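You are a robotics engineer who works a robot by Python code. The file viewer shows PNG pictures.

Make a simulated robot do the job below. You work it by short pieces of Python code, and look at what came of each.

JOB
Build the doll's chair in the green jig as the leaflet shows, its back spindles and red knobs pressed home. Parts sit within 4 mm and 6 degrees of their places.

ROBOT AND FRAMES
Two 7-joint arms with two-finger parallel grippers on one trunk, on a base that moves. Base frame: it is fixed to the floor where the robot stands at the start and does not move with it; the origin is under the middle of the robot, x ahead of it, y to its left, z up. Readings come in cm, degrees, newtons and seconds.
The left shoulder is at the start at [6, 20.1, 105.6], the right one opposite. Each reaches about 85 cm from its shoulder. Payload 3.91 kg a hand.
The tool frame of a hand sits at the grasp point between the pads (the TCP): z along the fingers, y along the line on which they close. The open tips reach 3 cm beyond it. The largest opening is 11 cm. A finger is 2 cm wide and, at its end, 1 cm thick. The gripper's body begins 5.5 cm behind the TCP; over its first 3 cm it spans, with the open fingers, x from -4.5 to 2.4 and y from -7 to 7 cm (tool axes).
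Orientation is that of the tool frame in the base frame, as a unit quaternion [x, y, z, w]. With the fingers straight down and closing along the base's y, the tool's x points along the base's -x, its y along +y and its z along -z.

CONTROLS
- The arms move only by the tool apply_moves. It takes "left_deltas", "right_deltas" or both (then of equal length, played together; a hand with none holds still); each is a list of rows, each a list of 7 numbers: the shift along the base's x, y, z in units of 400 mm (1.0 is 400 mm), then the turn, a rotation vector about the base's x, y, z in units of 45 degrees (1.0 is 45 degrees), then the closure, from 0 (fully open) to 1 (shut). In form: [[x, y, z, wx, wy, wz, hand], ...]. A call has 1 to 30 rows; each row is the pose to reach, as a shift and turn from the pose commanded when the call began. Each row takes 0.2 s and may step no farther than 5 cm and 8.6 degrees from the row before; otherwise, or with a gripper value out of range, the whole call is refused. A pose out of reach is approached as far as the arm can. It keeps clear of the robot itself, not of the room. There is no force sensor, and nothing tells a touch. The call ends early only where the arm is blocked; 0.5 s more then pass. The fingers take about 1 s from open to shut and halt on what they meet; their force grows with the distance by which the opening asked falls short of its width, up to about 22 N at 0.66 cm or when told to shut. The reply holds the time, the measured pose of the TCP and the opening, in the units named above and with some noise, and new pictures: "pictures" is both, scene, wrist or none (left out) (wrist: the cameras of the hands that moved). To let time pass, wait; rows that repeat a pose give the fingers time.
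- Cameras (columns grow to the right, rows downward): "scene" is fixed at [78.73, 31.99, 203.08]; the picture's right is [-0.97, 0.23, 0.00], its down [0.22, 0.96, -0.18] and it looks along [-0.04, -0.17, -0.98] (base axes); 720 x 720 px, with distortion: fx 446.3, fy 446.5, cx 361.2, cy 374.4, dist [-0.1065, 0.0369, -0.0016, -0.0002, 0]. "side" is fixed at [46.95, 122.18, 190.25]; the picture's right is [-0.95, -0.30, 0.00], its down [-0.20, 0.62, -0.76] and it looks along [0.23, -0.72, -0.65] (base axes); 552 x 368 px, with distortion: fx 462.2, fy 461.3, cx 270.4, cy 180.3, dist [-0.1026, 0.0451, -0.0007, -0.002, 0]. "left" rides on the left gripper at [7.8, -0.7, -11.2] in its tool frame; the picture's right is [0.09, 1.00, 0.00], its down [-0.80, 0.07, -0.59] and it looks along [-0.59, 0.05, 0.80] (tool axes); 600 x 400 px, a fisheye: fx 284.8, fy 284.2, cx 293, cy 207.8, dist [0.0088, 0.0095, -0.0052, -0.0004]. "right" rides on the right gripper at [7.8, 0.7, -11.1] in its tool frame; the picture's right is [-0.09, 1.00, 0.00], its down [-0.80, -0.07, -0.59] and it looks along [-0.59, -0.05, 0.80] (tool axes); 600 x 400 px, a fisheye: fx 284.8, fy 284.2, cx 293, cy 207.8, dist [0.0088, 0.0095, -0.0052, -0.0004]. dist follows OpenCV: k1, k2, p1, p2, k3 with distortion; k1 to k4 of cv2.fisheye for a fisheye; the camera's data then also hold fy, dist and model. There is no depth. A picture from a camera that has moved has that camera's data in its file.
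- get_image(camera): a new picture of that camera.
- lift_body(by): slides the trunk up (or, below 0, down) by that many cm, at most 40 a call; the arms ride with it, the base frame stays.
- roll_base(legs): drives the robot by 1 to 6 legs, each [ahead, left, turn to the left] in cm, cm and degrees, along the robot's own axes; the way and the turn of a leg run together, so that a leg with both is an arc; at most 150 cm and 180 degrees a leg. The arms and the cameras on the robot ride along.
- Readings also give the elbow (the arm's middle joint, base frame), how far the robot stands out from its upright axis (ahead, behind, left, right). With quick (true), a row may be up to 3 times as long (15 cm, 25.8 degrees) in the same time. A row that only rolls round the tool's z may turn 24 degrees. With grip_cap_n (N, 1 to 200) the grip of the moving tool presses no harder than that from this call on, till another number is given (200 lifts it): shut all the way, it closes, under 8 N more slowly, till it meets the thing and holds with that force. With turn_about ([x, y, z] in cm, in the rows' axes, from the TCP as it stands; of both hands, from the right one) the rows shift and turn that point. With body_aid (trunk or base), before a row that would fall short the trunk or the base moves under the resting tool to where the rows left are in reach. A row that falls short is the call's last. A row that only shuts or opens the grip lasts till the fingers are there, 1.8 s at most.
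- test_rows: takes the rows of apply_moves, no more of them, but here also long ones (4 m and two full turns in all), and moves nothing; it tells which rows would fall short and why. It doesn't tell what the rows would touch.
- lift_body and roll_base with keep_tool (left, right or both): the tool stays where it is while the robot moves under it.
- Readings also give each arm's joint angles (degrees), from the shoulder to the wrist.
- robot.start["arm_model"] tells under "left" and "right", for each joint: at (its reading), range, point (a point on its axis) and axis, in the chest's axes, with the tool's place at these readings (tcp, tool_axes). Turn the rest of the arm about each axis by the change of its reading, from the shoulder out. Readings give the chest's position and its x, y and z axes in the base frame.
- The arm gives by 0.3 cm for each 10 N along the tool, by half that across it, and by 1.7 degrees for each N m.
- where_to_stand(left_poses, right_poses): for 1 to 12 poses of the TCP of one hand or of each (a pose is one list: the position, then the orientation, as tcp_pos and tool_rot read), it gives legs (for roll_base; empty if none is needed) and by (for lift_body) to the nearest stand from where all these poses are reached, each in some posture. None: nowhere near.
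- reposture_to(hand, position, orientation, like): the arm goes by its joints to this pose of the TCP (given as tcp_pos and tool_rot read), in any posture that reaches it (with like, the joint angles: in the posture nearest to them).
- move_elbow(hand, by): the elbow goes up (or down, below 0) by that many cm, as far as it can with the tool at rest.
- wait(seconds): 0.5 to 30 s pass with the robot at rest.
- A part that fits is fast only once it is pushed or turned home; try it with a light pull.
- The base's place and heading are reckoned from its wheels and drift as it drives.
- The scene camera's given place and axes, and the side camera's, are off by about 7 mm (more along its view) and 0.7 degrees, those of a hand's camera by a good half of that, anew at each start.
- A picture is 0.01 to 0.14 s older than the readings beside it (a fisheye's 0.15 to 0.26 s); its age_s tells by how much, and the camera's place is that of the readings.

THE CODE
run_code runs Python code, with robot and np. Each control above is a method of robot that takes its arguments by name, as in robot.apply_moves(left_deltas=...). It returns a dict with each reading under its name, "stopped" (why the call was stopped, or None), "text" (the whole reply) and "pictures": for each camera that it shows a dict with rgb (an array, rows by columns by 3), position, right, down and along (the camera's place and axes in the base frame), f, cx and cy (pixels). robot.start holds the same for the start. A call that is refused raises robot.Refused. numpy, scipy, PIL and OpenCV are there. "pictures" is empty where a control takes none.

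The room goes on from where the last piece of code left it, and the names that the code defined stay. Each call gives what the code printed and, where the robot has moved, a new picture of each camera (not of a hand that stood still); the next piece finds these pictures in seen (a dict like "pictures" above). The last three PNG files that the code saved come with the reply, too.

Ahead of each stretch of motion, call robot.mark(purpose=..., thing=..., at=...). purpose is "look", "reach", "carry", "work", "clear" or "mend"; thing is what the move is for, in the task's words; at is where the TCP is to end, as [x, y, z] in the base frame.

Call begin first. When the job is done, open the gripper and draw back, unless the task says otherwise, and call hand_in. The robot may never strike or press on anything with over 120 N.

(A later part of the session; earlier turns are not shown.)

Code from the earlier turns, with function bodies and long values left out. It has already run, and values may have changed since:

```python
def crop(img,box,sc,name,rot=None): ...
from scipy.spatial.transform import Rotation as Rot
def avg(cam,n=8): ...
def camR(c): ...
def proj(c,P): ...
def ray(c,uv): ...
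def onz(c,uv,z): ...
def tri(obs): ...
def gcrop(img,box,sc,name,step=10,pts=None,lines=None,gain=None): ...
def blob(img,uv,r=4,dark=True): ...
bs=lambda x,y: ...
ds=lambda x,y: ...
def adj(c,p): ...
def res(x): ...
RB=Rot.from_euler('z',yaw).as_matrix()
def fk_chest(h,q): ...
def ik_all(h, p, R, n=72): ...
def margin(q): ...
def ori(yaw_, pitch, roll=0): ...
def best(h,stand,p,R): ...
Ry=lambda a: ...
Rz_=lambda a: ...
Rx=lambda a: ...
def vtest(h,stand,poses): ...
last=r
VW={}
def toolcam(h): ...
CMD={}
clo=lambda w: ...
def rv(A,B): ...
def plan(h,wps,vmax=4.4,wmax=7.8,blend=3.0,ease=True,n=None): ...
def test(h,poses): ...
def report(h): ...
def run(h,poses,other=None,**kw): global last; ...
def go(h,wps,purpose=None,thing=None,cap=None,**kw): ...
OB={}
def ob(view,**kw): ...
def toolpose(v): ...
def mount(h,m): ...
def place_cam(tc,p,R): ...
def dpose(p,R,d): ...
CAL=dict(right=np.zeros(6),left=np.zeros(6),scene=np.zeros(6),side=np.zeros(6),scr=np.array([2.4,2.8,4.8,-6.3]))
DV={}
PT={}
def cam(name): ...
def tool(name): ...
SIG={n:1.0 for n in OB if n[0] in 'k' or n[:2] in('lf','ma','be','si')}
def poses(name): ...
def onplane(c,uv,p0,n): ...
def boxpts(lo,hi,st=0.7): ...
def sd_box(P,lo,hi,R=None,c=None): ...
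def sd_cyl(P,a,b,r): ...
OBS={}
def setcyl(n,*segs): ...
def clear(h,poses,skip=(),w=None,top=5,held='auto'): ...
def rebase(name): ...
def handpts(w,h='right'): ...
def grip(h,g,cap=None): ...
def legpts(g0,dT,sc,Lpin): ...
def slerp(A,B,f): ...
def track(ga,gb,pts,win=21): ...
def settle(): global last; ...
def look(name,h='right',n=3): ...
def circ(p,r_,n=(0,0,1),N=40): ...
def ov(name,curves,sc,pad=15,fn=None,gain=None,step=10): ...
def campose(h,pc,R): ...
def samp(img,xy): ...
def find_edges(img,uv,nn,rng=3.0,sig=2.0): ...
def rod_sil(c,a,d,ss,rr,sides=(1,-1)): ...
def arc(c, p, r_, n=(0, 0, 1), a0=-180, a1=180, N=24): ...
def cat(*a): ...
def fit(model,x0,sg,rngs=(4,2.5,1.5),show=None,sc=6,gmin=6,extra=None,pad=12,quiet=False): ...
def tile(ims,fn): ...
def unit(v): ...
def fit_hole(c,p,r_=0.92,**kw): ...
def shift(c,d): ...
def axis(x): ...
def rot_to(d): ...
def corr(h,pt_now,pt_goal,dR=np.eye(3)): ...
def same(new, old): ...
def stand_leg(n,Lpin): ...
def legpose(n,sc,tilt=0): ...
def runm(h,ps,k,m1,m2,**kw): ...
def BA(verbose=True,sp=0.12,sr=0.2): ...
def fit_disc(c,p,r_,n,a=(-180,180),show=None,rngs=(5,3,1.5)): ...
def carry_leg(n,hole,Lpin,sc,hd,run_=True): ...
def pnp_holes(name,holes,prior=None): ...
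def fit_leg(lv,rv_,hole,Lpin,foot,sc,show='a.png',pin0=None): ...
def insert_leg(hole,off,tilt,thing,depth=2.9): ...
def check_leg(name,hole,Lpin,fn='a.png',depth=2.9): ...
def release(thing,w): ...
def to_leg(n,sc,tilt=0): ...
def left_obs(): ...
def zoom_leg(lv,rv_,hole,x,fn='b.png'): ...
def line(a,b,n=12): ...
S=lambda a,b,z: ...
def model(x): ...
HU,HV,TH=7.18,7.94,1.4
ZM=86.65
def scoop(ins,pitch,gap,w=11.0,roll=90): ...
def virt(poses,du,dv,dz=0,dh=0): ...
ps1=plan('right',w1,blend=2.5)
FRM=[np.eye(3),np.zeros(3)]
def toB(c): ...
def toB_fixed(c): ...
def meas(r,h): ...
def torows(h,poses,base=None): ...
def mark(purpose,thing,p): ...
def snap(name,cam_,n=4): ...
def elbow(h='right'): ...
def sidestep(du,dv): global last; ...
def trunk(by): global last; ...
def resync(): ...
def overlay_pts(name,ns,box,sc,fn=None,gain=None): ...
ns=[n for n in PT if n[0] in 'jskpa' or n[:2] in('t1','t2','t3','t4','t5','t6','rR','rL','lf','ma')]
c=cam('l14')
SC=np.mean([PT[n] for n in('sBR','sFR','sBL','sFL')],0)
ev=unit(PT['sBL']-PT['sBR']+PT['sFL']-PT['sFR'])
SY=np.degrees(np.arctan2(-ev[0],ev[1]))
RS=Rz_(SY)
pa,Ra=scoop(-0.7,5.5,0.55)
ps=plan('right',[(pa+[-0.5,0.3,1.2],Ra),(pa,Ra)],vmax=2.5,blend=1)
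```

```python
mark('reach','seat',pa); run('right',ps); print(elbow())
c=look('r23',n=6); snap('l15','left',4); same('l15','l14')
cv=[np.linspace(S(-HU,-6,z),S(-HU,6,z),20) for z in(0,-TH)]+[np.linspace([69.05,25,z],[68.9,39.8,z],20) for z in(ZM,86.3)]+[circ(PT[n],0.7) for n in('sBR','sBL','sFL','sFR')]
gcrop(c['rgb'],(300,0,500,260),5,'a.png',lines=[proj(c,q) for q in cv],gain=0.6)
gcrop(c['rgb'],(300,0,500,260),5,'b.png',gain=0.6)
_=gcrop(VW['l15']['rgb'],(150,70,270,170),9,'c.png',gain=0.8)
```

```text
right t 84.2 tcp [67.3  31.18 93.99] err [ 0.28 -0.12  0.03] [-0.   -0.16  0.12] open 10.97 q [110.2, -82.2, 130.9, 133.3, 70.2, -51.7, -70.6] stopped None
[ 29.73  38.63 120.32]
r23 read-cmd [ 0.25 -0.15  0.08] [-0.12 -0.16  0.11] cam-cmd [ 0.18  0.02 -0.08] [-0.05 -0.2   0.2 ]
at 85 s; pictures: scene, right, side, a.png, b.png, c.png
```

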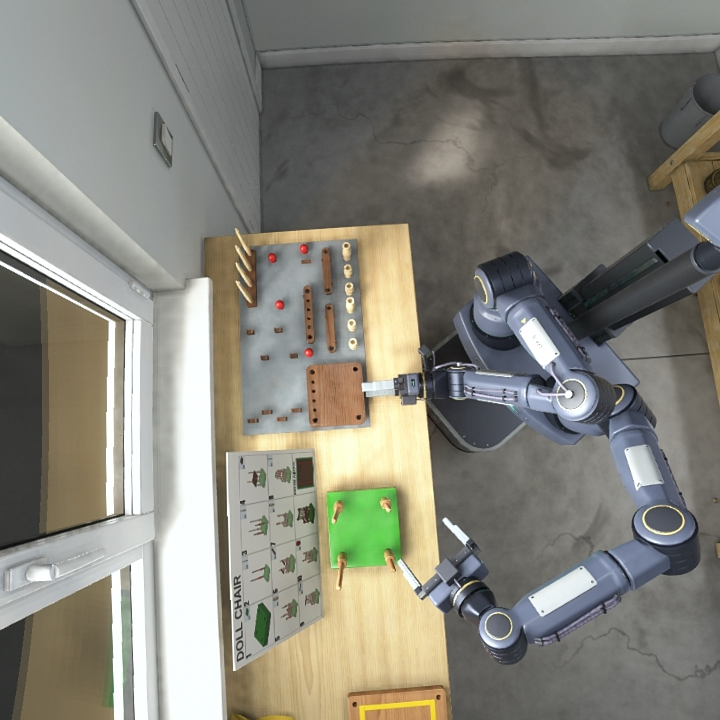

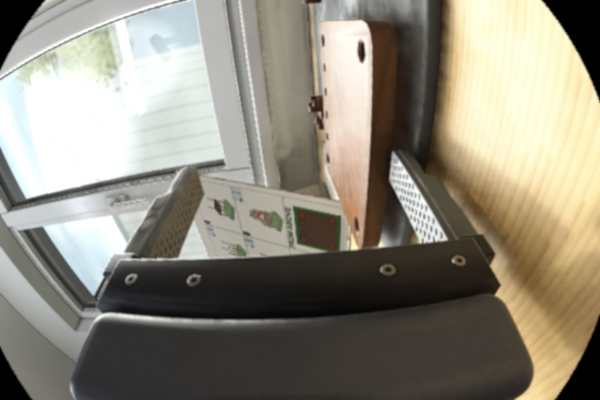

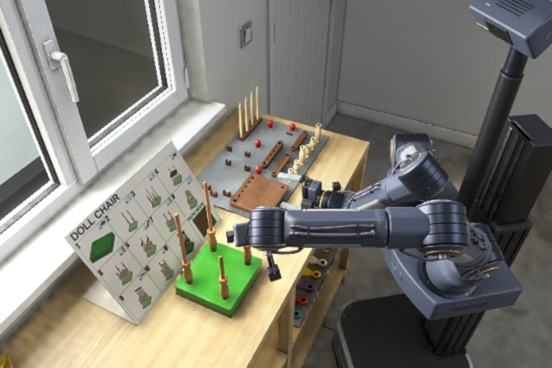

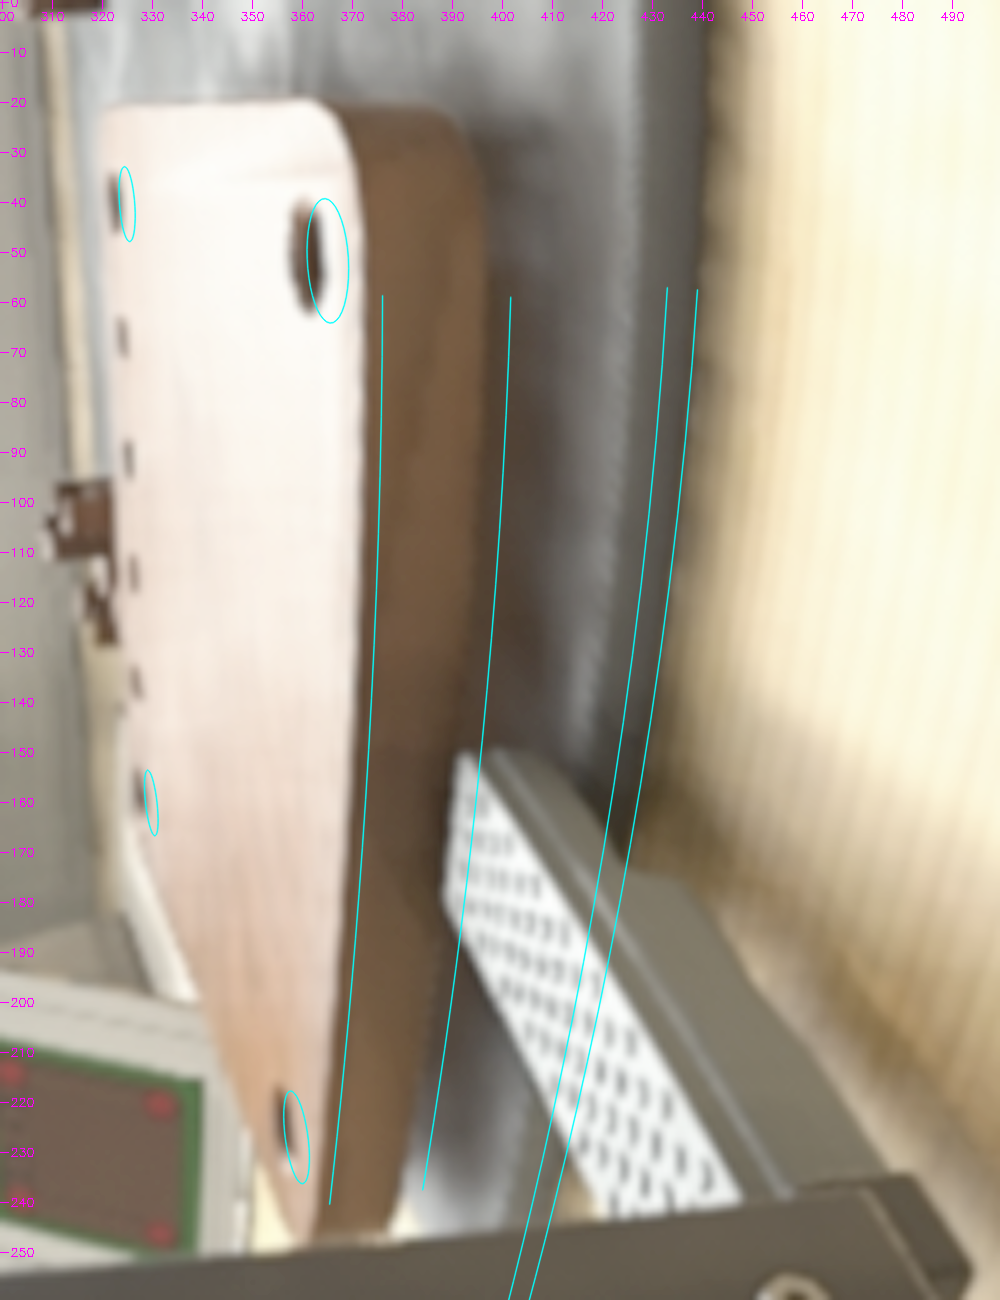

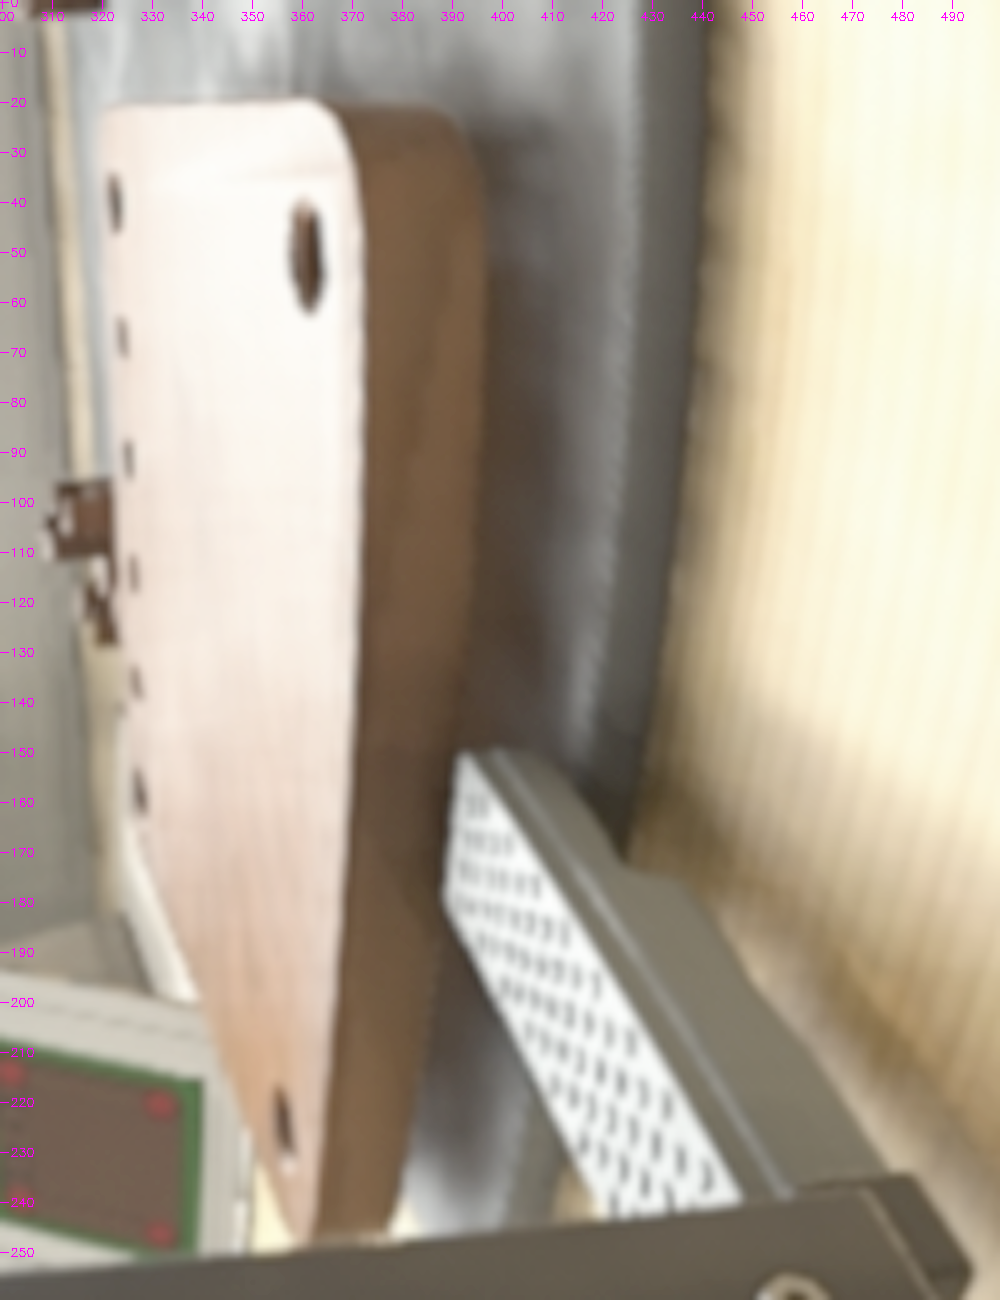

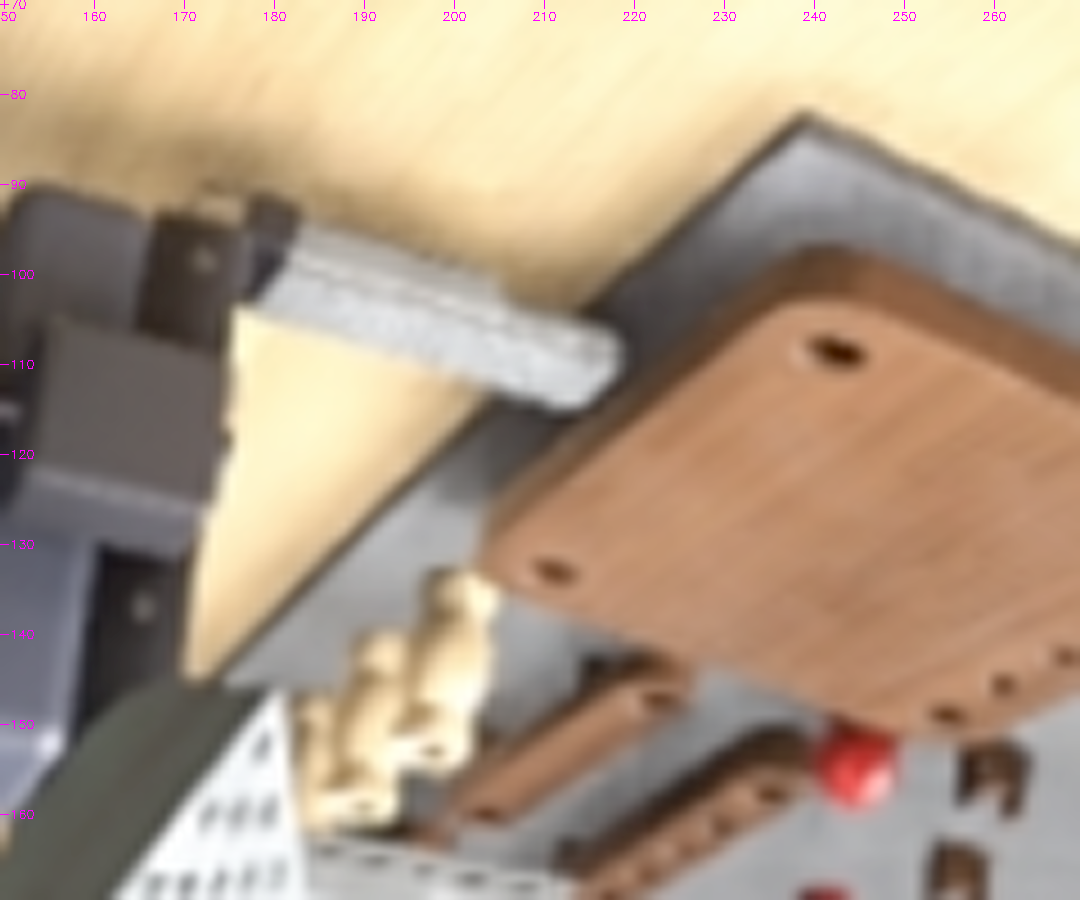

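```python
ob('r23',sBR=(322.6,40),sBL=(327.5,159.7),sFL=(356.4,225),sFR=(361,50.7)); VW['r23']['loose']=True
BA(False); print(DV['r23'])
def camd(c,d):
    return adj(c,np.array(d))
c3=cam('r23'); c2=cam('r22'); cl=cam('l15'); cs0=cam('S0'); c21=cam('r21')
M=lambda u0,v,z:np.array([u0-0.009*(v-31),v,z])
def model(x):
    hu,t,u0,zm,zb=x[:5]; a=camd(c3,np.r_[x[5],0,x[6],0,x[7],0])
    return [(a,cat(line(S(-hu,-6,0),S(-hu,6,0),14),line(S(-hu,-6,-t),S(-hu,-1.8,-t),8),line(S(-hu,2,-t),S(-hu,5.5,-t),6),line(M(u0,23,zm),M(u0,28.5,zm),10),line(M(u0,23,zb),M(u0,28.5,zb),10),
              arc(a,PT['sFR'],0.6,N=12),arc(a,PT['sBR'],0.55,N=8))),
            (c2,cat(line(S(-hu,-5,0),S(-hu,4,0),12),line(S(-hu,-5,-t),S(-hu,4,-t),12),line(M(u0,26,zm),M(u0,35,zm),12),line(M(u0,26,zb),M(u0,35,zb),12))),
            (cs0,line(M(u0,-9,zm),M(u0,22,zm),20))]
x=fit(model,[7.15,1.35,69.2,86.8,86.1,0,0,0],[.2,.2,.3,.4,.4,.1,.1,.1],show='a.png',sc=4,rngs=(4,2.5,1.5),gmin=2)
p,R=tool('r23'); p=p+[x[5],0,x[6]]
print('tip inner',p+R@[0,5.48,3],'tip outer',p+R@[0,6.48,3],'step',p+R@[0,6.9,0.2],'seat front',S(-x[0],0,-x[1]))
```

```text
[-0.19  0.05 -0.12 -0.01  0.18 -0.14]
fit [ 7.21  1.35 68.94 86.76 86.   -0.01 -0.03 -0.05] sd [0.02 0.02 0.03 0.03 0.03 0.05 0.04 0.09] [(68, 0.21), (48, 0.12), (20, 0.19)]
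tip inner [69.5  31.3  88.07] tip outer [69.4  31.3  87.07] step [66.58 31.27 86.92] seat front [70.15 31.34 87.82]
at 85 s; pictures: a.png
```

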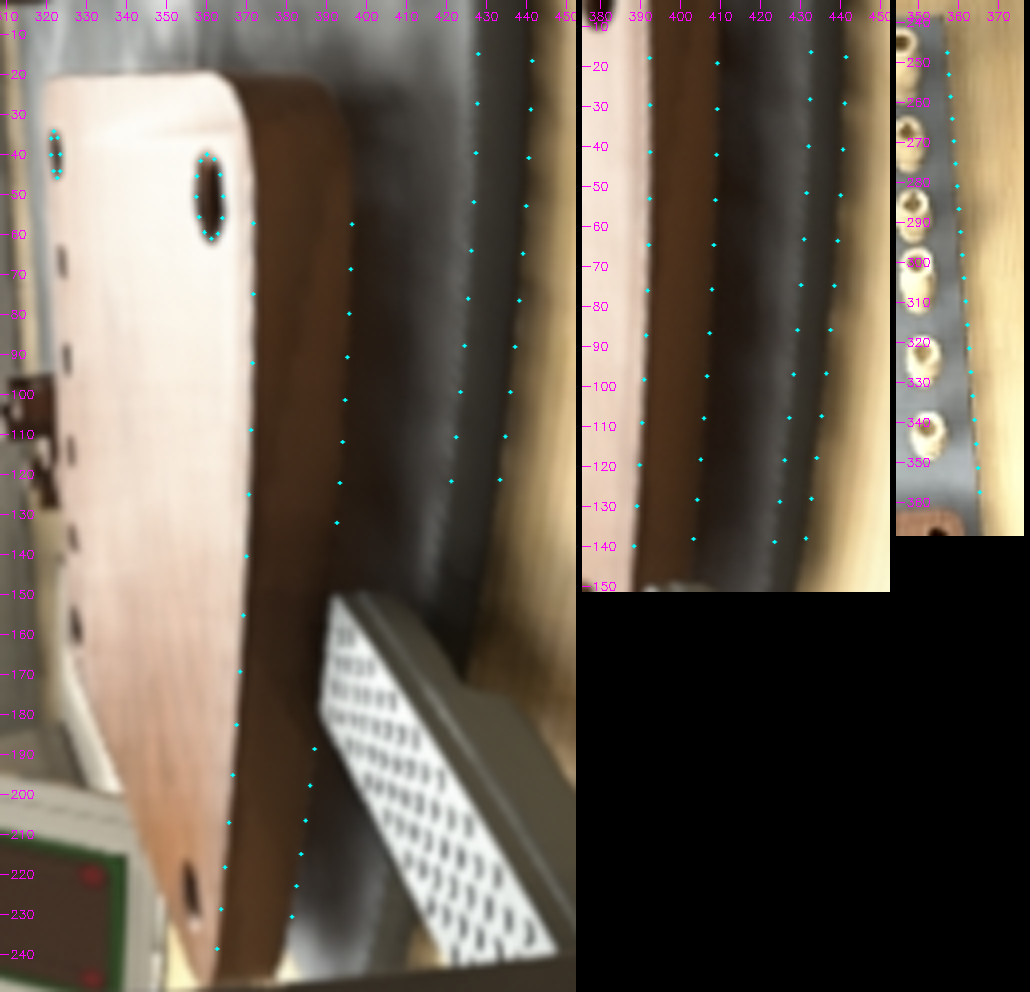

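```python
HU,TH,ZM,ZB,UM=7.21,1.35,86.76,86.0,68.94
OBS['bench']=lambda P:sd_box(P,(54.5,-16,0),(112,200,ZB))
OBS['mat']=lambda P:sd_box(P,(UM,-12,85),(102,40,ZM))
rebase('r23'); CMD['right'][0]=CMD['right'][0]+[x[5],0,x[6]]
pa,Ra=scoop(-0.35,0.8,-0.08); pb,Rb=scoop(1.55,0.8,-0.08)
ps=plan('right',[(pa,Ra)],n=3); clear('right',ps); print(pa-CMD['right'][0],test('right',ps+[(pb,Rb,0),(pb+[0,0,-1.9],RS@ori(0,15,90),0)]))
```

```text
clear: [(('finger', 'mat'), np.float64(-0.08), 2), (('finger', 'bench'), np.float64(0.28), 2), (('finger', 'seat'), np.float64(0.38), 2), (('body', 'bench'), np.float64(1.7), 2), (('wrist', 'bench'), np.float64(3.19), 2)] rows 3
[-0.16  0.02 -0.59] every row is in reach
at 85 s; pictures: scene, side
```

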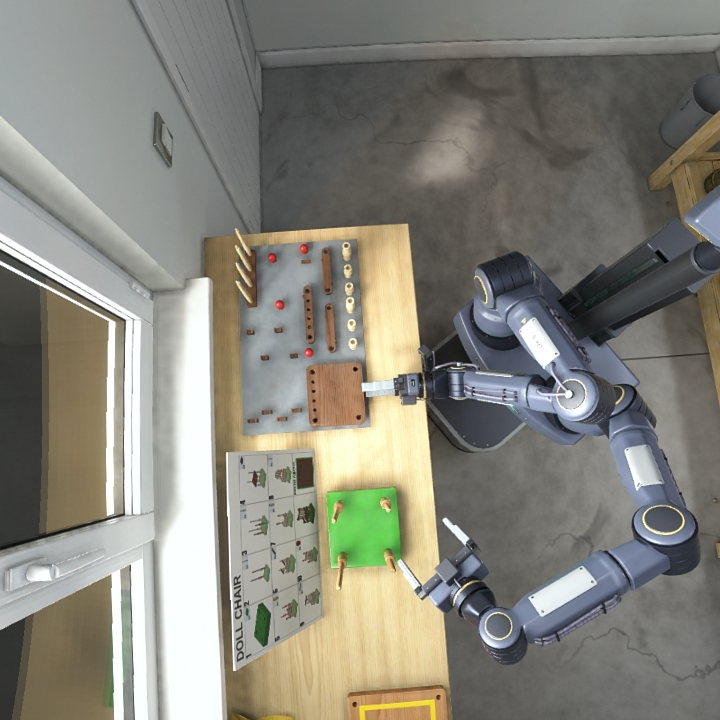

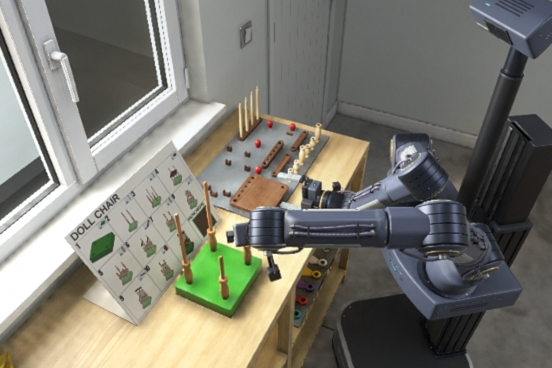

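```python
mark('reach','seat',pa); run('right',ps)
c=look('r24',n=6)
def seat_view(name,show='a.png',x0=None):
    c3=cam(name)
    def model(x):
        a=camd(c3,x)
        return [(a,cat(line(S(-HU,-6,0),S(-HU,5,0),14),line(S(-HU,-6,-TH),S(-HU,-1.8,-TH),8),line(S(-HU,2.2,-TH),S(-HU,5.,-TH),6),line(M(UM,23,ZM),M(UM,28,ZM),10),line(M(UM,23,ZB),M(UM,28,ZB),10),
              arc(a,PT['sFR'],0.6,N=12),arc(a,PT['sBR'],0.55,N=8),arc(a,PT['sBL'],0.55,N=8),line(S(-5,-HV,0),S(5,-HV,0),10)))]
    x=fit(model,x0 if x0 is not None else [-0.19,0.05,-0.15,0,0.1,-0.1],[.2,.2,.2,.3,.3,.3],show=show,sc=4,rngs=(5,2.5,1.5),gmin=2)
    a=camd(c3,x); tc=mount('right',CAL['right']); R=camR(a).T@np.linalg.inv(camR(tc).T); p=a['position']-R@tc['position']
    print('tip inner',p+R@[0,5.48,3],'tip outer',p+R@[0,6.48,3],'pitch',np.degrees(np.arcsin(-R[2,2])),'roll',np.degrees(np.arcsin(R[2,0])),'seat front',S(-HU,0,-TH),'vs cmd',p-CMD['right'][0])
    return p,R
p,R=seat_view('r24')
_=gcrop(c['rgb'],(340,110,450,220),9,'b.png',gain=0.6)
```

```text
right t 85.6 tcp [67.19 31.26 93.46] err [ 0.31 -0.05  0.24] [ 0.3  -0.2   0.18] open 10.97 q [113.9, -83.8, 135.5, 131.8, 73.4, -60.3, -70.4] stopped None
r24 read-cmd [ 0.31 -0.07  0.24] [ 0.23 -0.03  0.12] cam-cmd [0.22 0.14 0.11] [ 0.23 -0.04  0.21]
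fit [-0.13 -0.06  0.35 -0.07  1.59 -0.08] sd [0.04 0.06 0.04 0.09 0.12 0.15] [(86, 0.25)]
tip inner [69.81 31.31 87.84] tip outer [69.76 31.32 86.84] pitch 2.3556182928770313 roll -0.1813865311241765 seat front [70.15 31.34 87.82] vs cmd [ 0.16 -0.04  0.22]
at 86 s; pictures: scene, right, side, a.png, b.png
```

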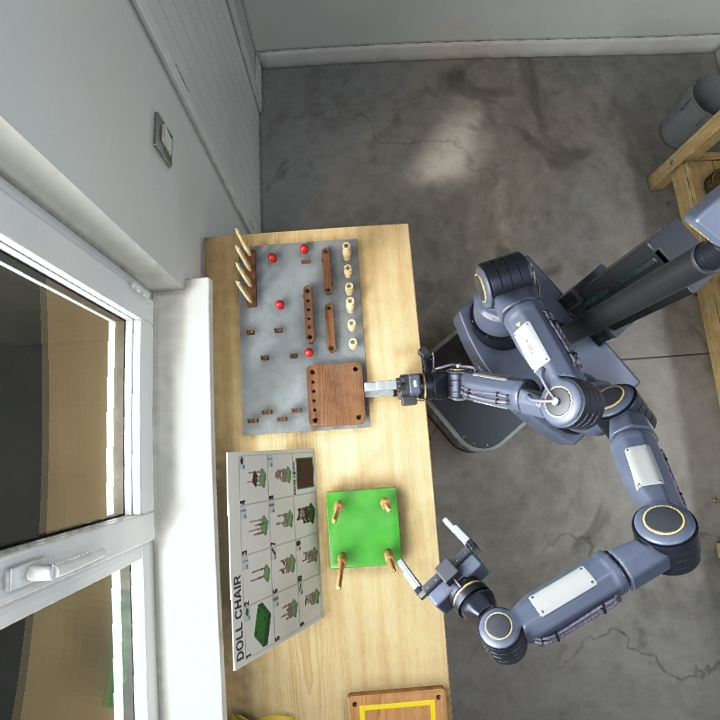

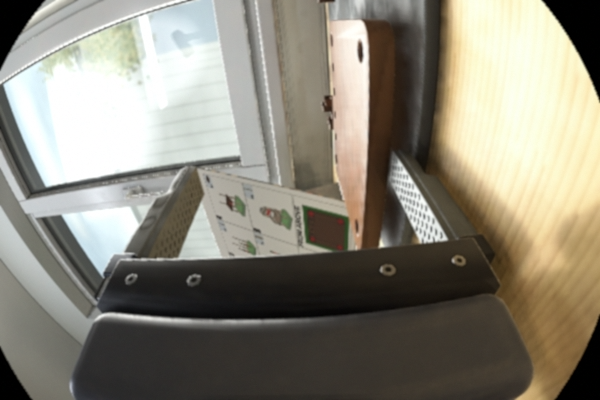

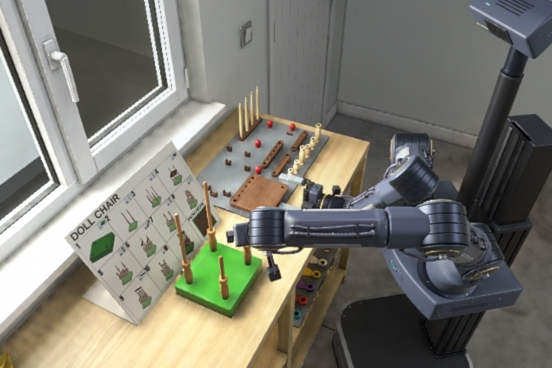

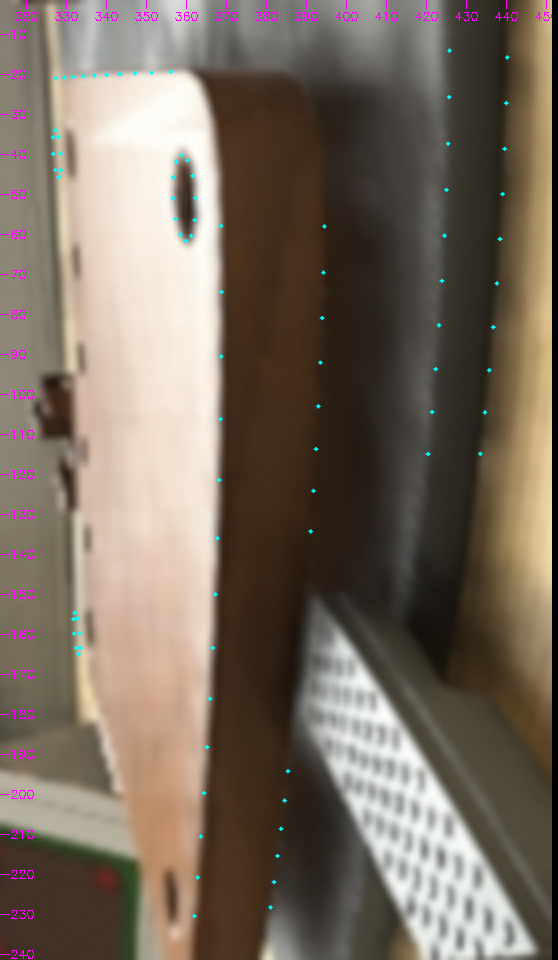

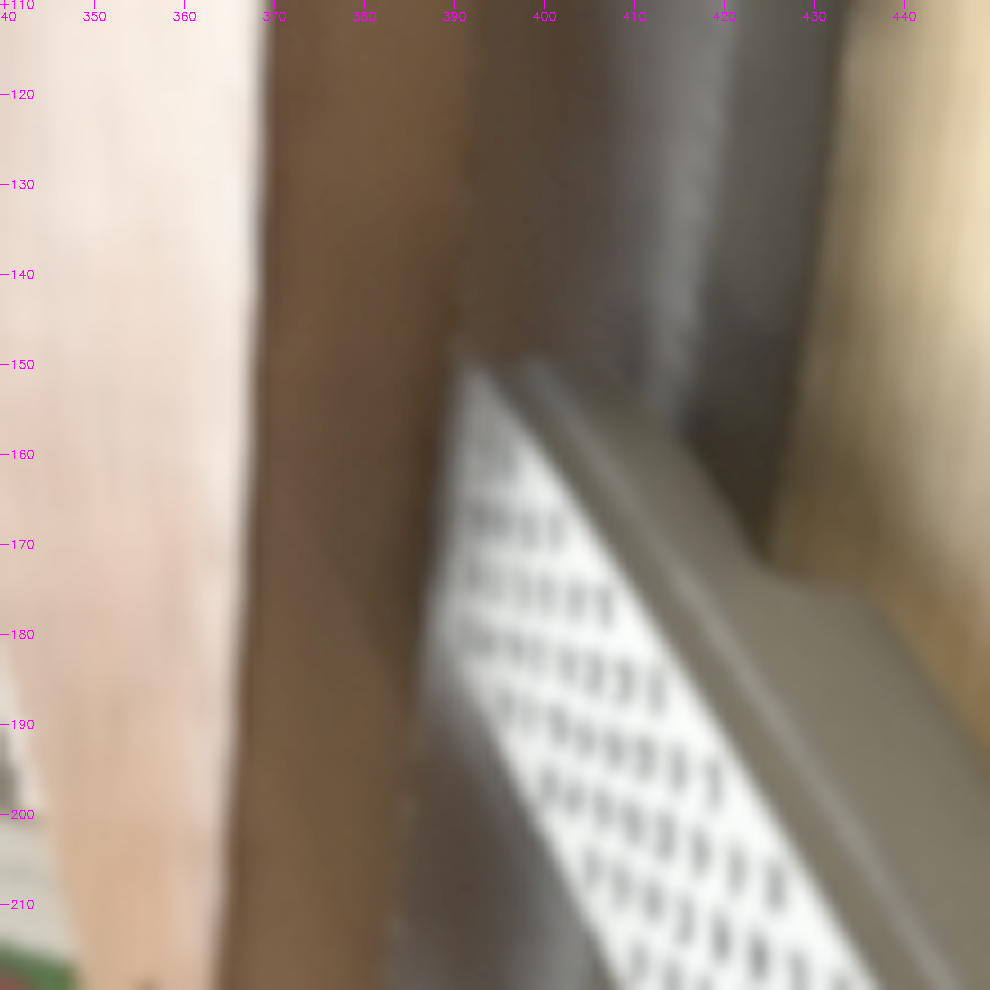

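```python
ob('r24',sBR=(331,39.8),sBL=(335.7,160),sFL=(356.2,225.8),sFR=(359.6,50.7)); VW['r24']['loose']=True
BA(False); print(DV['r24'])
def seat_view(name,show='a.png',x0=np.zeros(6)):
    c3=cam(name)
    def model(x):
        a=camd(c3,x)
        return [(a,cat(line(S(-HU,-6,0),S(-HU,5,0),14),line(S(-HU,-6,-TH),S(-HU,-1.8,-TH),8),line(S(-HU,2.2,-TH),S(-HU,5.,-TH),6),line(M(UM,23,ZM),M(UM,28,ZM),10),line(M(UM,23,ZB),M(UM,28,ZB),10),
              arc(a,PT['sFR'],0.6,N=12),arc(a,PT['sBR'],0.55,N=8),arc(a,PT['sBL'],0.55,N=8),line(S(-5,-HV,0),S(5,-HV,0),10)))]
    x=fit(model,x0,[.1,.1,.1,.15,.1,.15],show=show,sc=4,rngs=(2,1.5,1.5),gmin=2)
    a=camd(c3,x); tc=mount('right',CAL['right']); R=camR(a).T@np.linalg.inv(camR(tc).T); p=a['position']-R@tc['position']
    print('tip inner',p+R@[0,5.48,3],'tip outer',p+R@[0,6.48,3],'pitch',np.degrees(np.arcsin(-R[2,2])),'roll',np.degrees(np.arcsin(R[2,0])),'seat front',S(-HU,0,-TH),'vs cmd',p-CMD['right'][0])
    return p,R
p,R=seat_view('r24'); p3,R3=seat_view('r23',None)
tc=mount('right',CAL['right']); print(proj(tc,[(1,5.48,3),(-1,5.48,3)]))
```

```text
[-0.32 -0.05 -0.03  0.02  0.16 -0.3 ]
fit [ 0.15 -0.05 -0.01 -0.    0.03  0.17] sd [0.04 0.04 0.03 0.07 0.07 0.12] [(85, 0.18)]
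tip inner [69.85 31.32 87.82] tip outer [69.84 31.33 86.82] pitch 0.9525675719834976 roll -0.25604016617768033 seat front [70.15 31.34 87.82] vs cmd [ 0.07 -0.03  0.13]
fit [-0.05 -0.07 -0.01 -0.   -0.04  0.15] sd [0.03 0.05 0.03 0.09 0.08 0.13] [(86, 0.24)]
tip inner [69.47 31.27 88.09] tip outer [69.37 31.26 87.1 ] pitch 5.4556395892866485 roll 0.09608335846500697 seat front [70.15 31.34 87.82] vs cmd [ 0.13 -0.06  0.61]
[[391.89 149.72]
 [388.76 180.5 ]]
at 86 s; pictures: a.png
```

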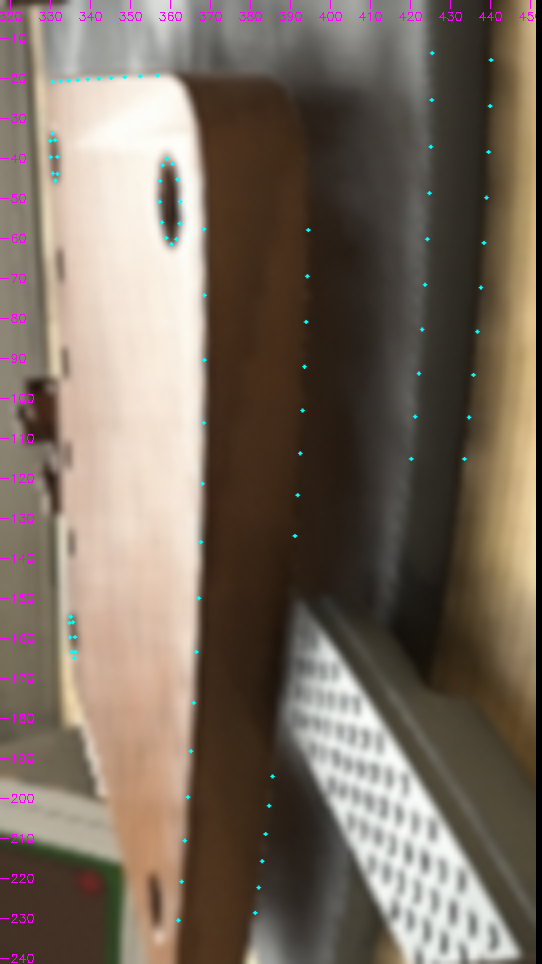

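```python
p0,R0g,_=CMD['right']; eu=RS[:,0]
ps=[(p0+[0,0,-0.15],R0g,0),(p0+[0,0,-0.15],R0g,0),(p0+[0,0,-0.15]+0.35*eu,R0g,0),(p0+[0,0,-0.15]+0.8*eu,R0g,0)]
print(test('right',ps)); mark('reach','seat',ps[-1][0]); run('right',ps)
c=look('r25',n=6); snap('S5','scene',6); snap('l16','left',4); same('l16','l14')
for v in('S4','S5'): print(v,[blob(VW[v]['rgb'],OB[n]['S0'],4).round(2) for n in('sBR','sFR','sBL','sFL')])
_=gcrop(c['rgb'],(320,10,450,250),5,'a.png',gain=0.6)
```

```text
every row is in reach
right t 87.2 tcp [67.61 31.27 93.48] err [-0.07 -0.04  0.41] [0.27 0.14 0.06] open 10.84 q [115.2, -83.4, 135.1, 131.3, 72.0, -60.5, -70.4] stopped None
r25 read-cmd [-0.06 -0.05  0.41] [0.32 0.21 0.11] cam-cmd [-0.06  0.06  0.32] [0.24 0.25 0.11]
S4 [array([311.87, 371.68]), array([354.86, 368.66]), array([314.84, 419.87]), array([358.29, 416.82])]
S5 [array([310.6 , 371.87]), array([353.45, 368.81]), array([313.46, 419.98]), array([356.93, 417.02])]
at 88 s; pictures: scene, right, side, a.png
```

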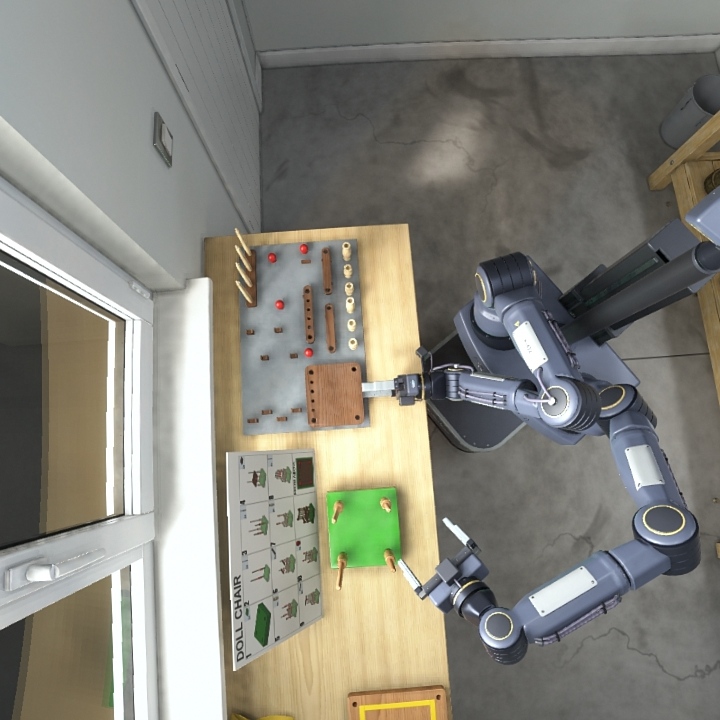

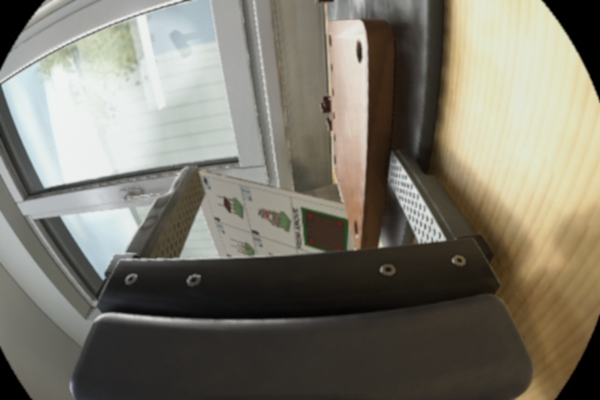

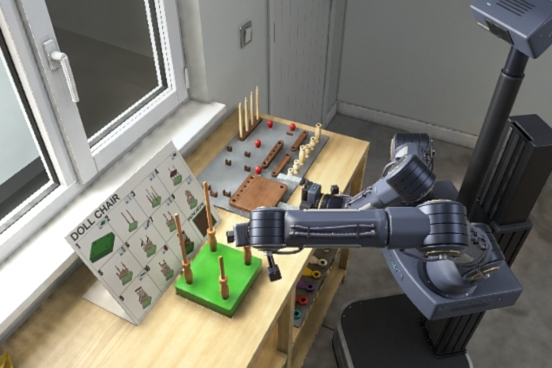

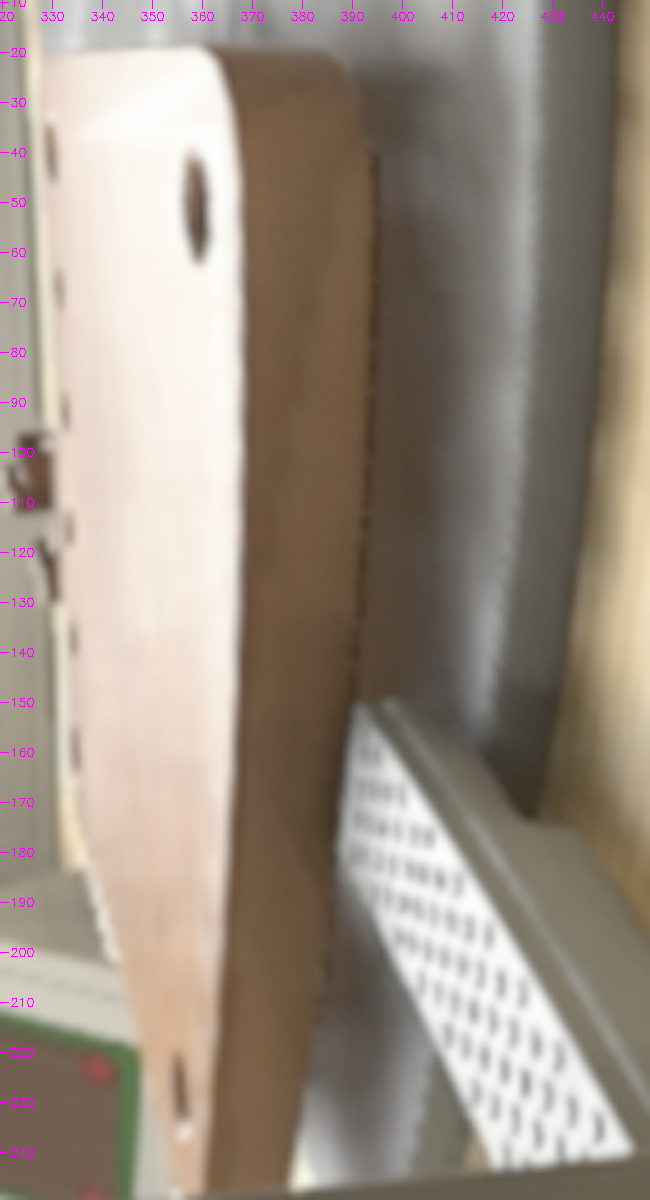

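```python
print('posts',onz(cam('r18'),[(490,154),(502.5,153),(408,155)],ZM),onz(cam('r14'),[(570,208),(581,208),(501,195)],ZM))
hs=np.array([onz(cam('S0'),blob(VW['S5']['rgb'],OB[n]['S0'],4),SC[2])[0]-onz(cam('S0'),blob(VW['S4']['rgb'],OB[n]['S0'],4),SC[2])[0] for n in('sBR','sFR','sBL','sFL')]); print(hs)
SC0=SC.copy(); SC=SC+hs.mean(0)
def right_obs():
    p,R=CMD['right'][:2]; p=p.copy(); R=R.copy()
    OBS['righthand']=lambda P:np.min([sd_box(P,(-1,5.4,-6),(1,7,3),R,p),sd_box(P,(-1,-7,-6),(1,-5.4,3),R,p),sd_box(P,(-4.6,-7,-12),(2.5,7,-5.5),R,p),sd_box(P,(-4.5,-4.5,-25),(11,4.5,-9.5),R,p)],0)
right_obs()
def presspose(dz,hd=-40,pt=47):
    R=ori(hd,pt,180); return S(HU-0.75,1.0,dz)-R@np.array([1,0,3]),R
pp,Rp=presspose(1.0); l0,RL0,_=CMD['left']
wl=[((62,52,112),slerp(RL0,Rp,0.5),0.5),(pp+[-5,4,7],Rp,1.0),(pp,Rp,1.0)]
psl=plan('left',wl,blend=3); clear('left',psl,skip=['lefthand'],top=8); print(pp,test('left',psl+[(presspose(-0.8)[0],Rp,1)]))
pr,Rr=scoop(-0.5,9,0.2); pr2,Rr2=scoop(3.6,9,0.2); print(pr,pr2,test('right',[(pr,Rr,0),(pr2,Rr2,0),(pr2+[0,0,-2],RS@ori(0,17,90),0)]))
```

```text
posts [[73.9  25.1  86.76]
 [72.79 24.93 86.76]
 [80.53 25.1  86.76]] [[73.88 25.26 86.76]
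 [72.83 24.83 86.76]
 [81.37 25.45 86.76]]
[[0.33 0.03 0.  ]
 [0.36 0.02 0.  ]
 [0.35 0.01 0.  ]
 [0.34 0.03 0.  ]]
clear: [(('finger', 'seat'), np.float64(1.0), 12), (('body', 'righthand'), np.float64(3.07), 11), (('finger', 'legjFR'), np.float64(3.26), 2), (('finger', 'mat'), np.float64(3.41), 12), (('finger', 'bench'), np.float64(4.17), 12), (('finger', 'legjFL'), np.float64(4.45), 0), (('wrist', 'righthand'), np.float64(4.94), 12), (('cam', 'seat'), np.float64(5.07), 12)] rows 13
[83.15 33.34 93.04] every row is in reach
[67.89 31.33 93.85] [71.99 31.37 93.85] every row is in reach
at 88 s; pictures: scene, side
```

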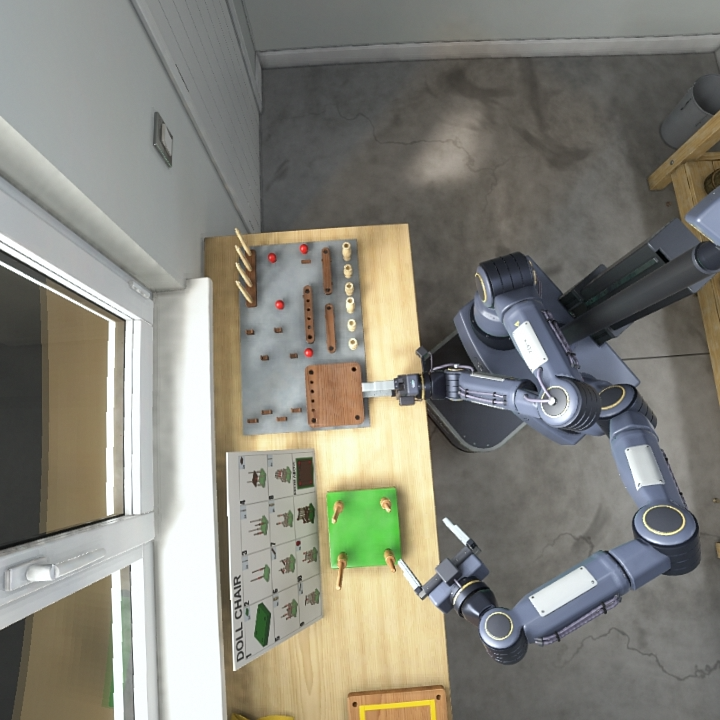

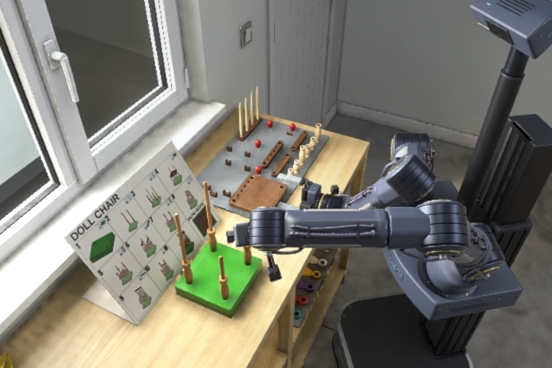

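```python
pr,Rr=scoop(-0.6,12,1.2)
psr=plan('right',[(CMD['right'][0]+[-0.3,0,0.7],CMD['right'][1]),(pr,Rr)],n=5); psr=psr+[psr[-1]]*(len(psl)-5)
t=robot.test_rows(left_deltas=torows('left',psl),right_deltas=torows('right',psr))['text']; print(t)
if 'every' in t:
    mark('mend','seat',pp); run('left',psl,other=psr); print(elbow('left'),elbow('right'))
    c=look('l17','left',4); snap('r26','right',4)
    cv=[circ(PT[n]+SC-SC0,0.7) for n in('sBR','sBL','sFL','sFR')]+[np.linspace(S(HU,-6,0),S(HU,6,0),20)]
    _=gcrop(c['rgb'],(100,0,500,270),3,'a.png',lines=[proj(c,q) for q in cv])
    _=gcrop(VW['r26']['rgb'],(230,0,450,260),4,'b.png',lines=[proj(cam('r26'),q) for q in cv])
```

```text
every row is in reach
left t 91.5 tcp [83.15 33.31 92.84] err [-0.   -0.03 -0.2 ] [ 0.13  0.06 -0.27] open 0.0 q [-29.3, 76.9, 13.2, 47.7, 1.2, 35.9, -48.6] stopped None
right t 91.5 tcp [68.49 31.5  95.18] err [0.38 0.17 0.24] [ 0.1  -0.14 -0.22] open 11.0 q [113.9, -69.3, 130.4, 133.8, 64.7, -50.1, -79.2] stopped None
[ 43.59  48.38 118.44] [ 33.06  35.28 126.48]
l17 read-cmd [-0.   -0.03 -0.2 ] [ 0.13  0.06 -0.27] cam-cmd [-0.15 -0.12 -0.25] [ 0.17 -0.08 -0.33]
at 92 s; pictures: scene, right, left, side, a.png, b.png
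```

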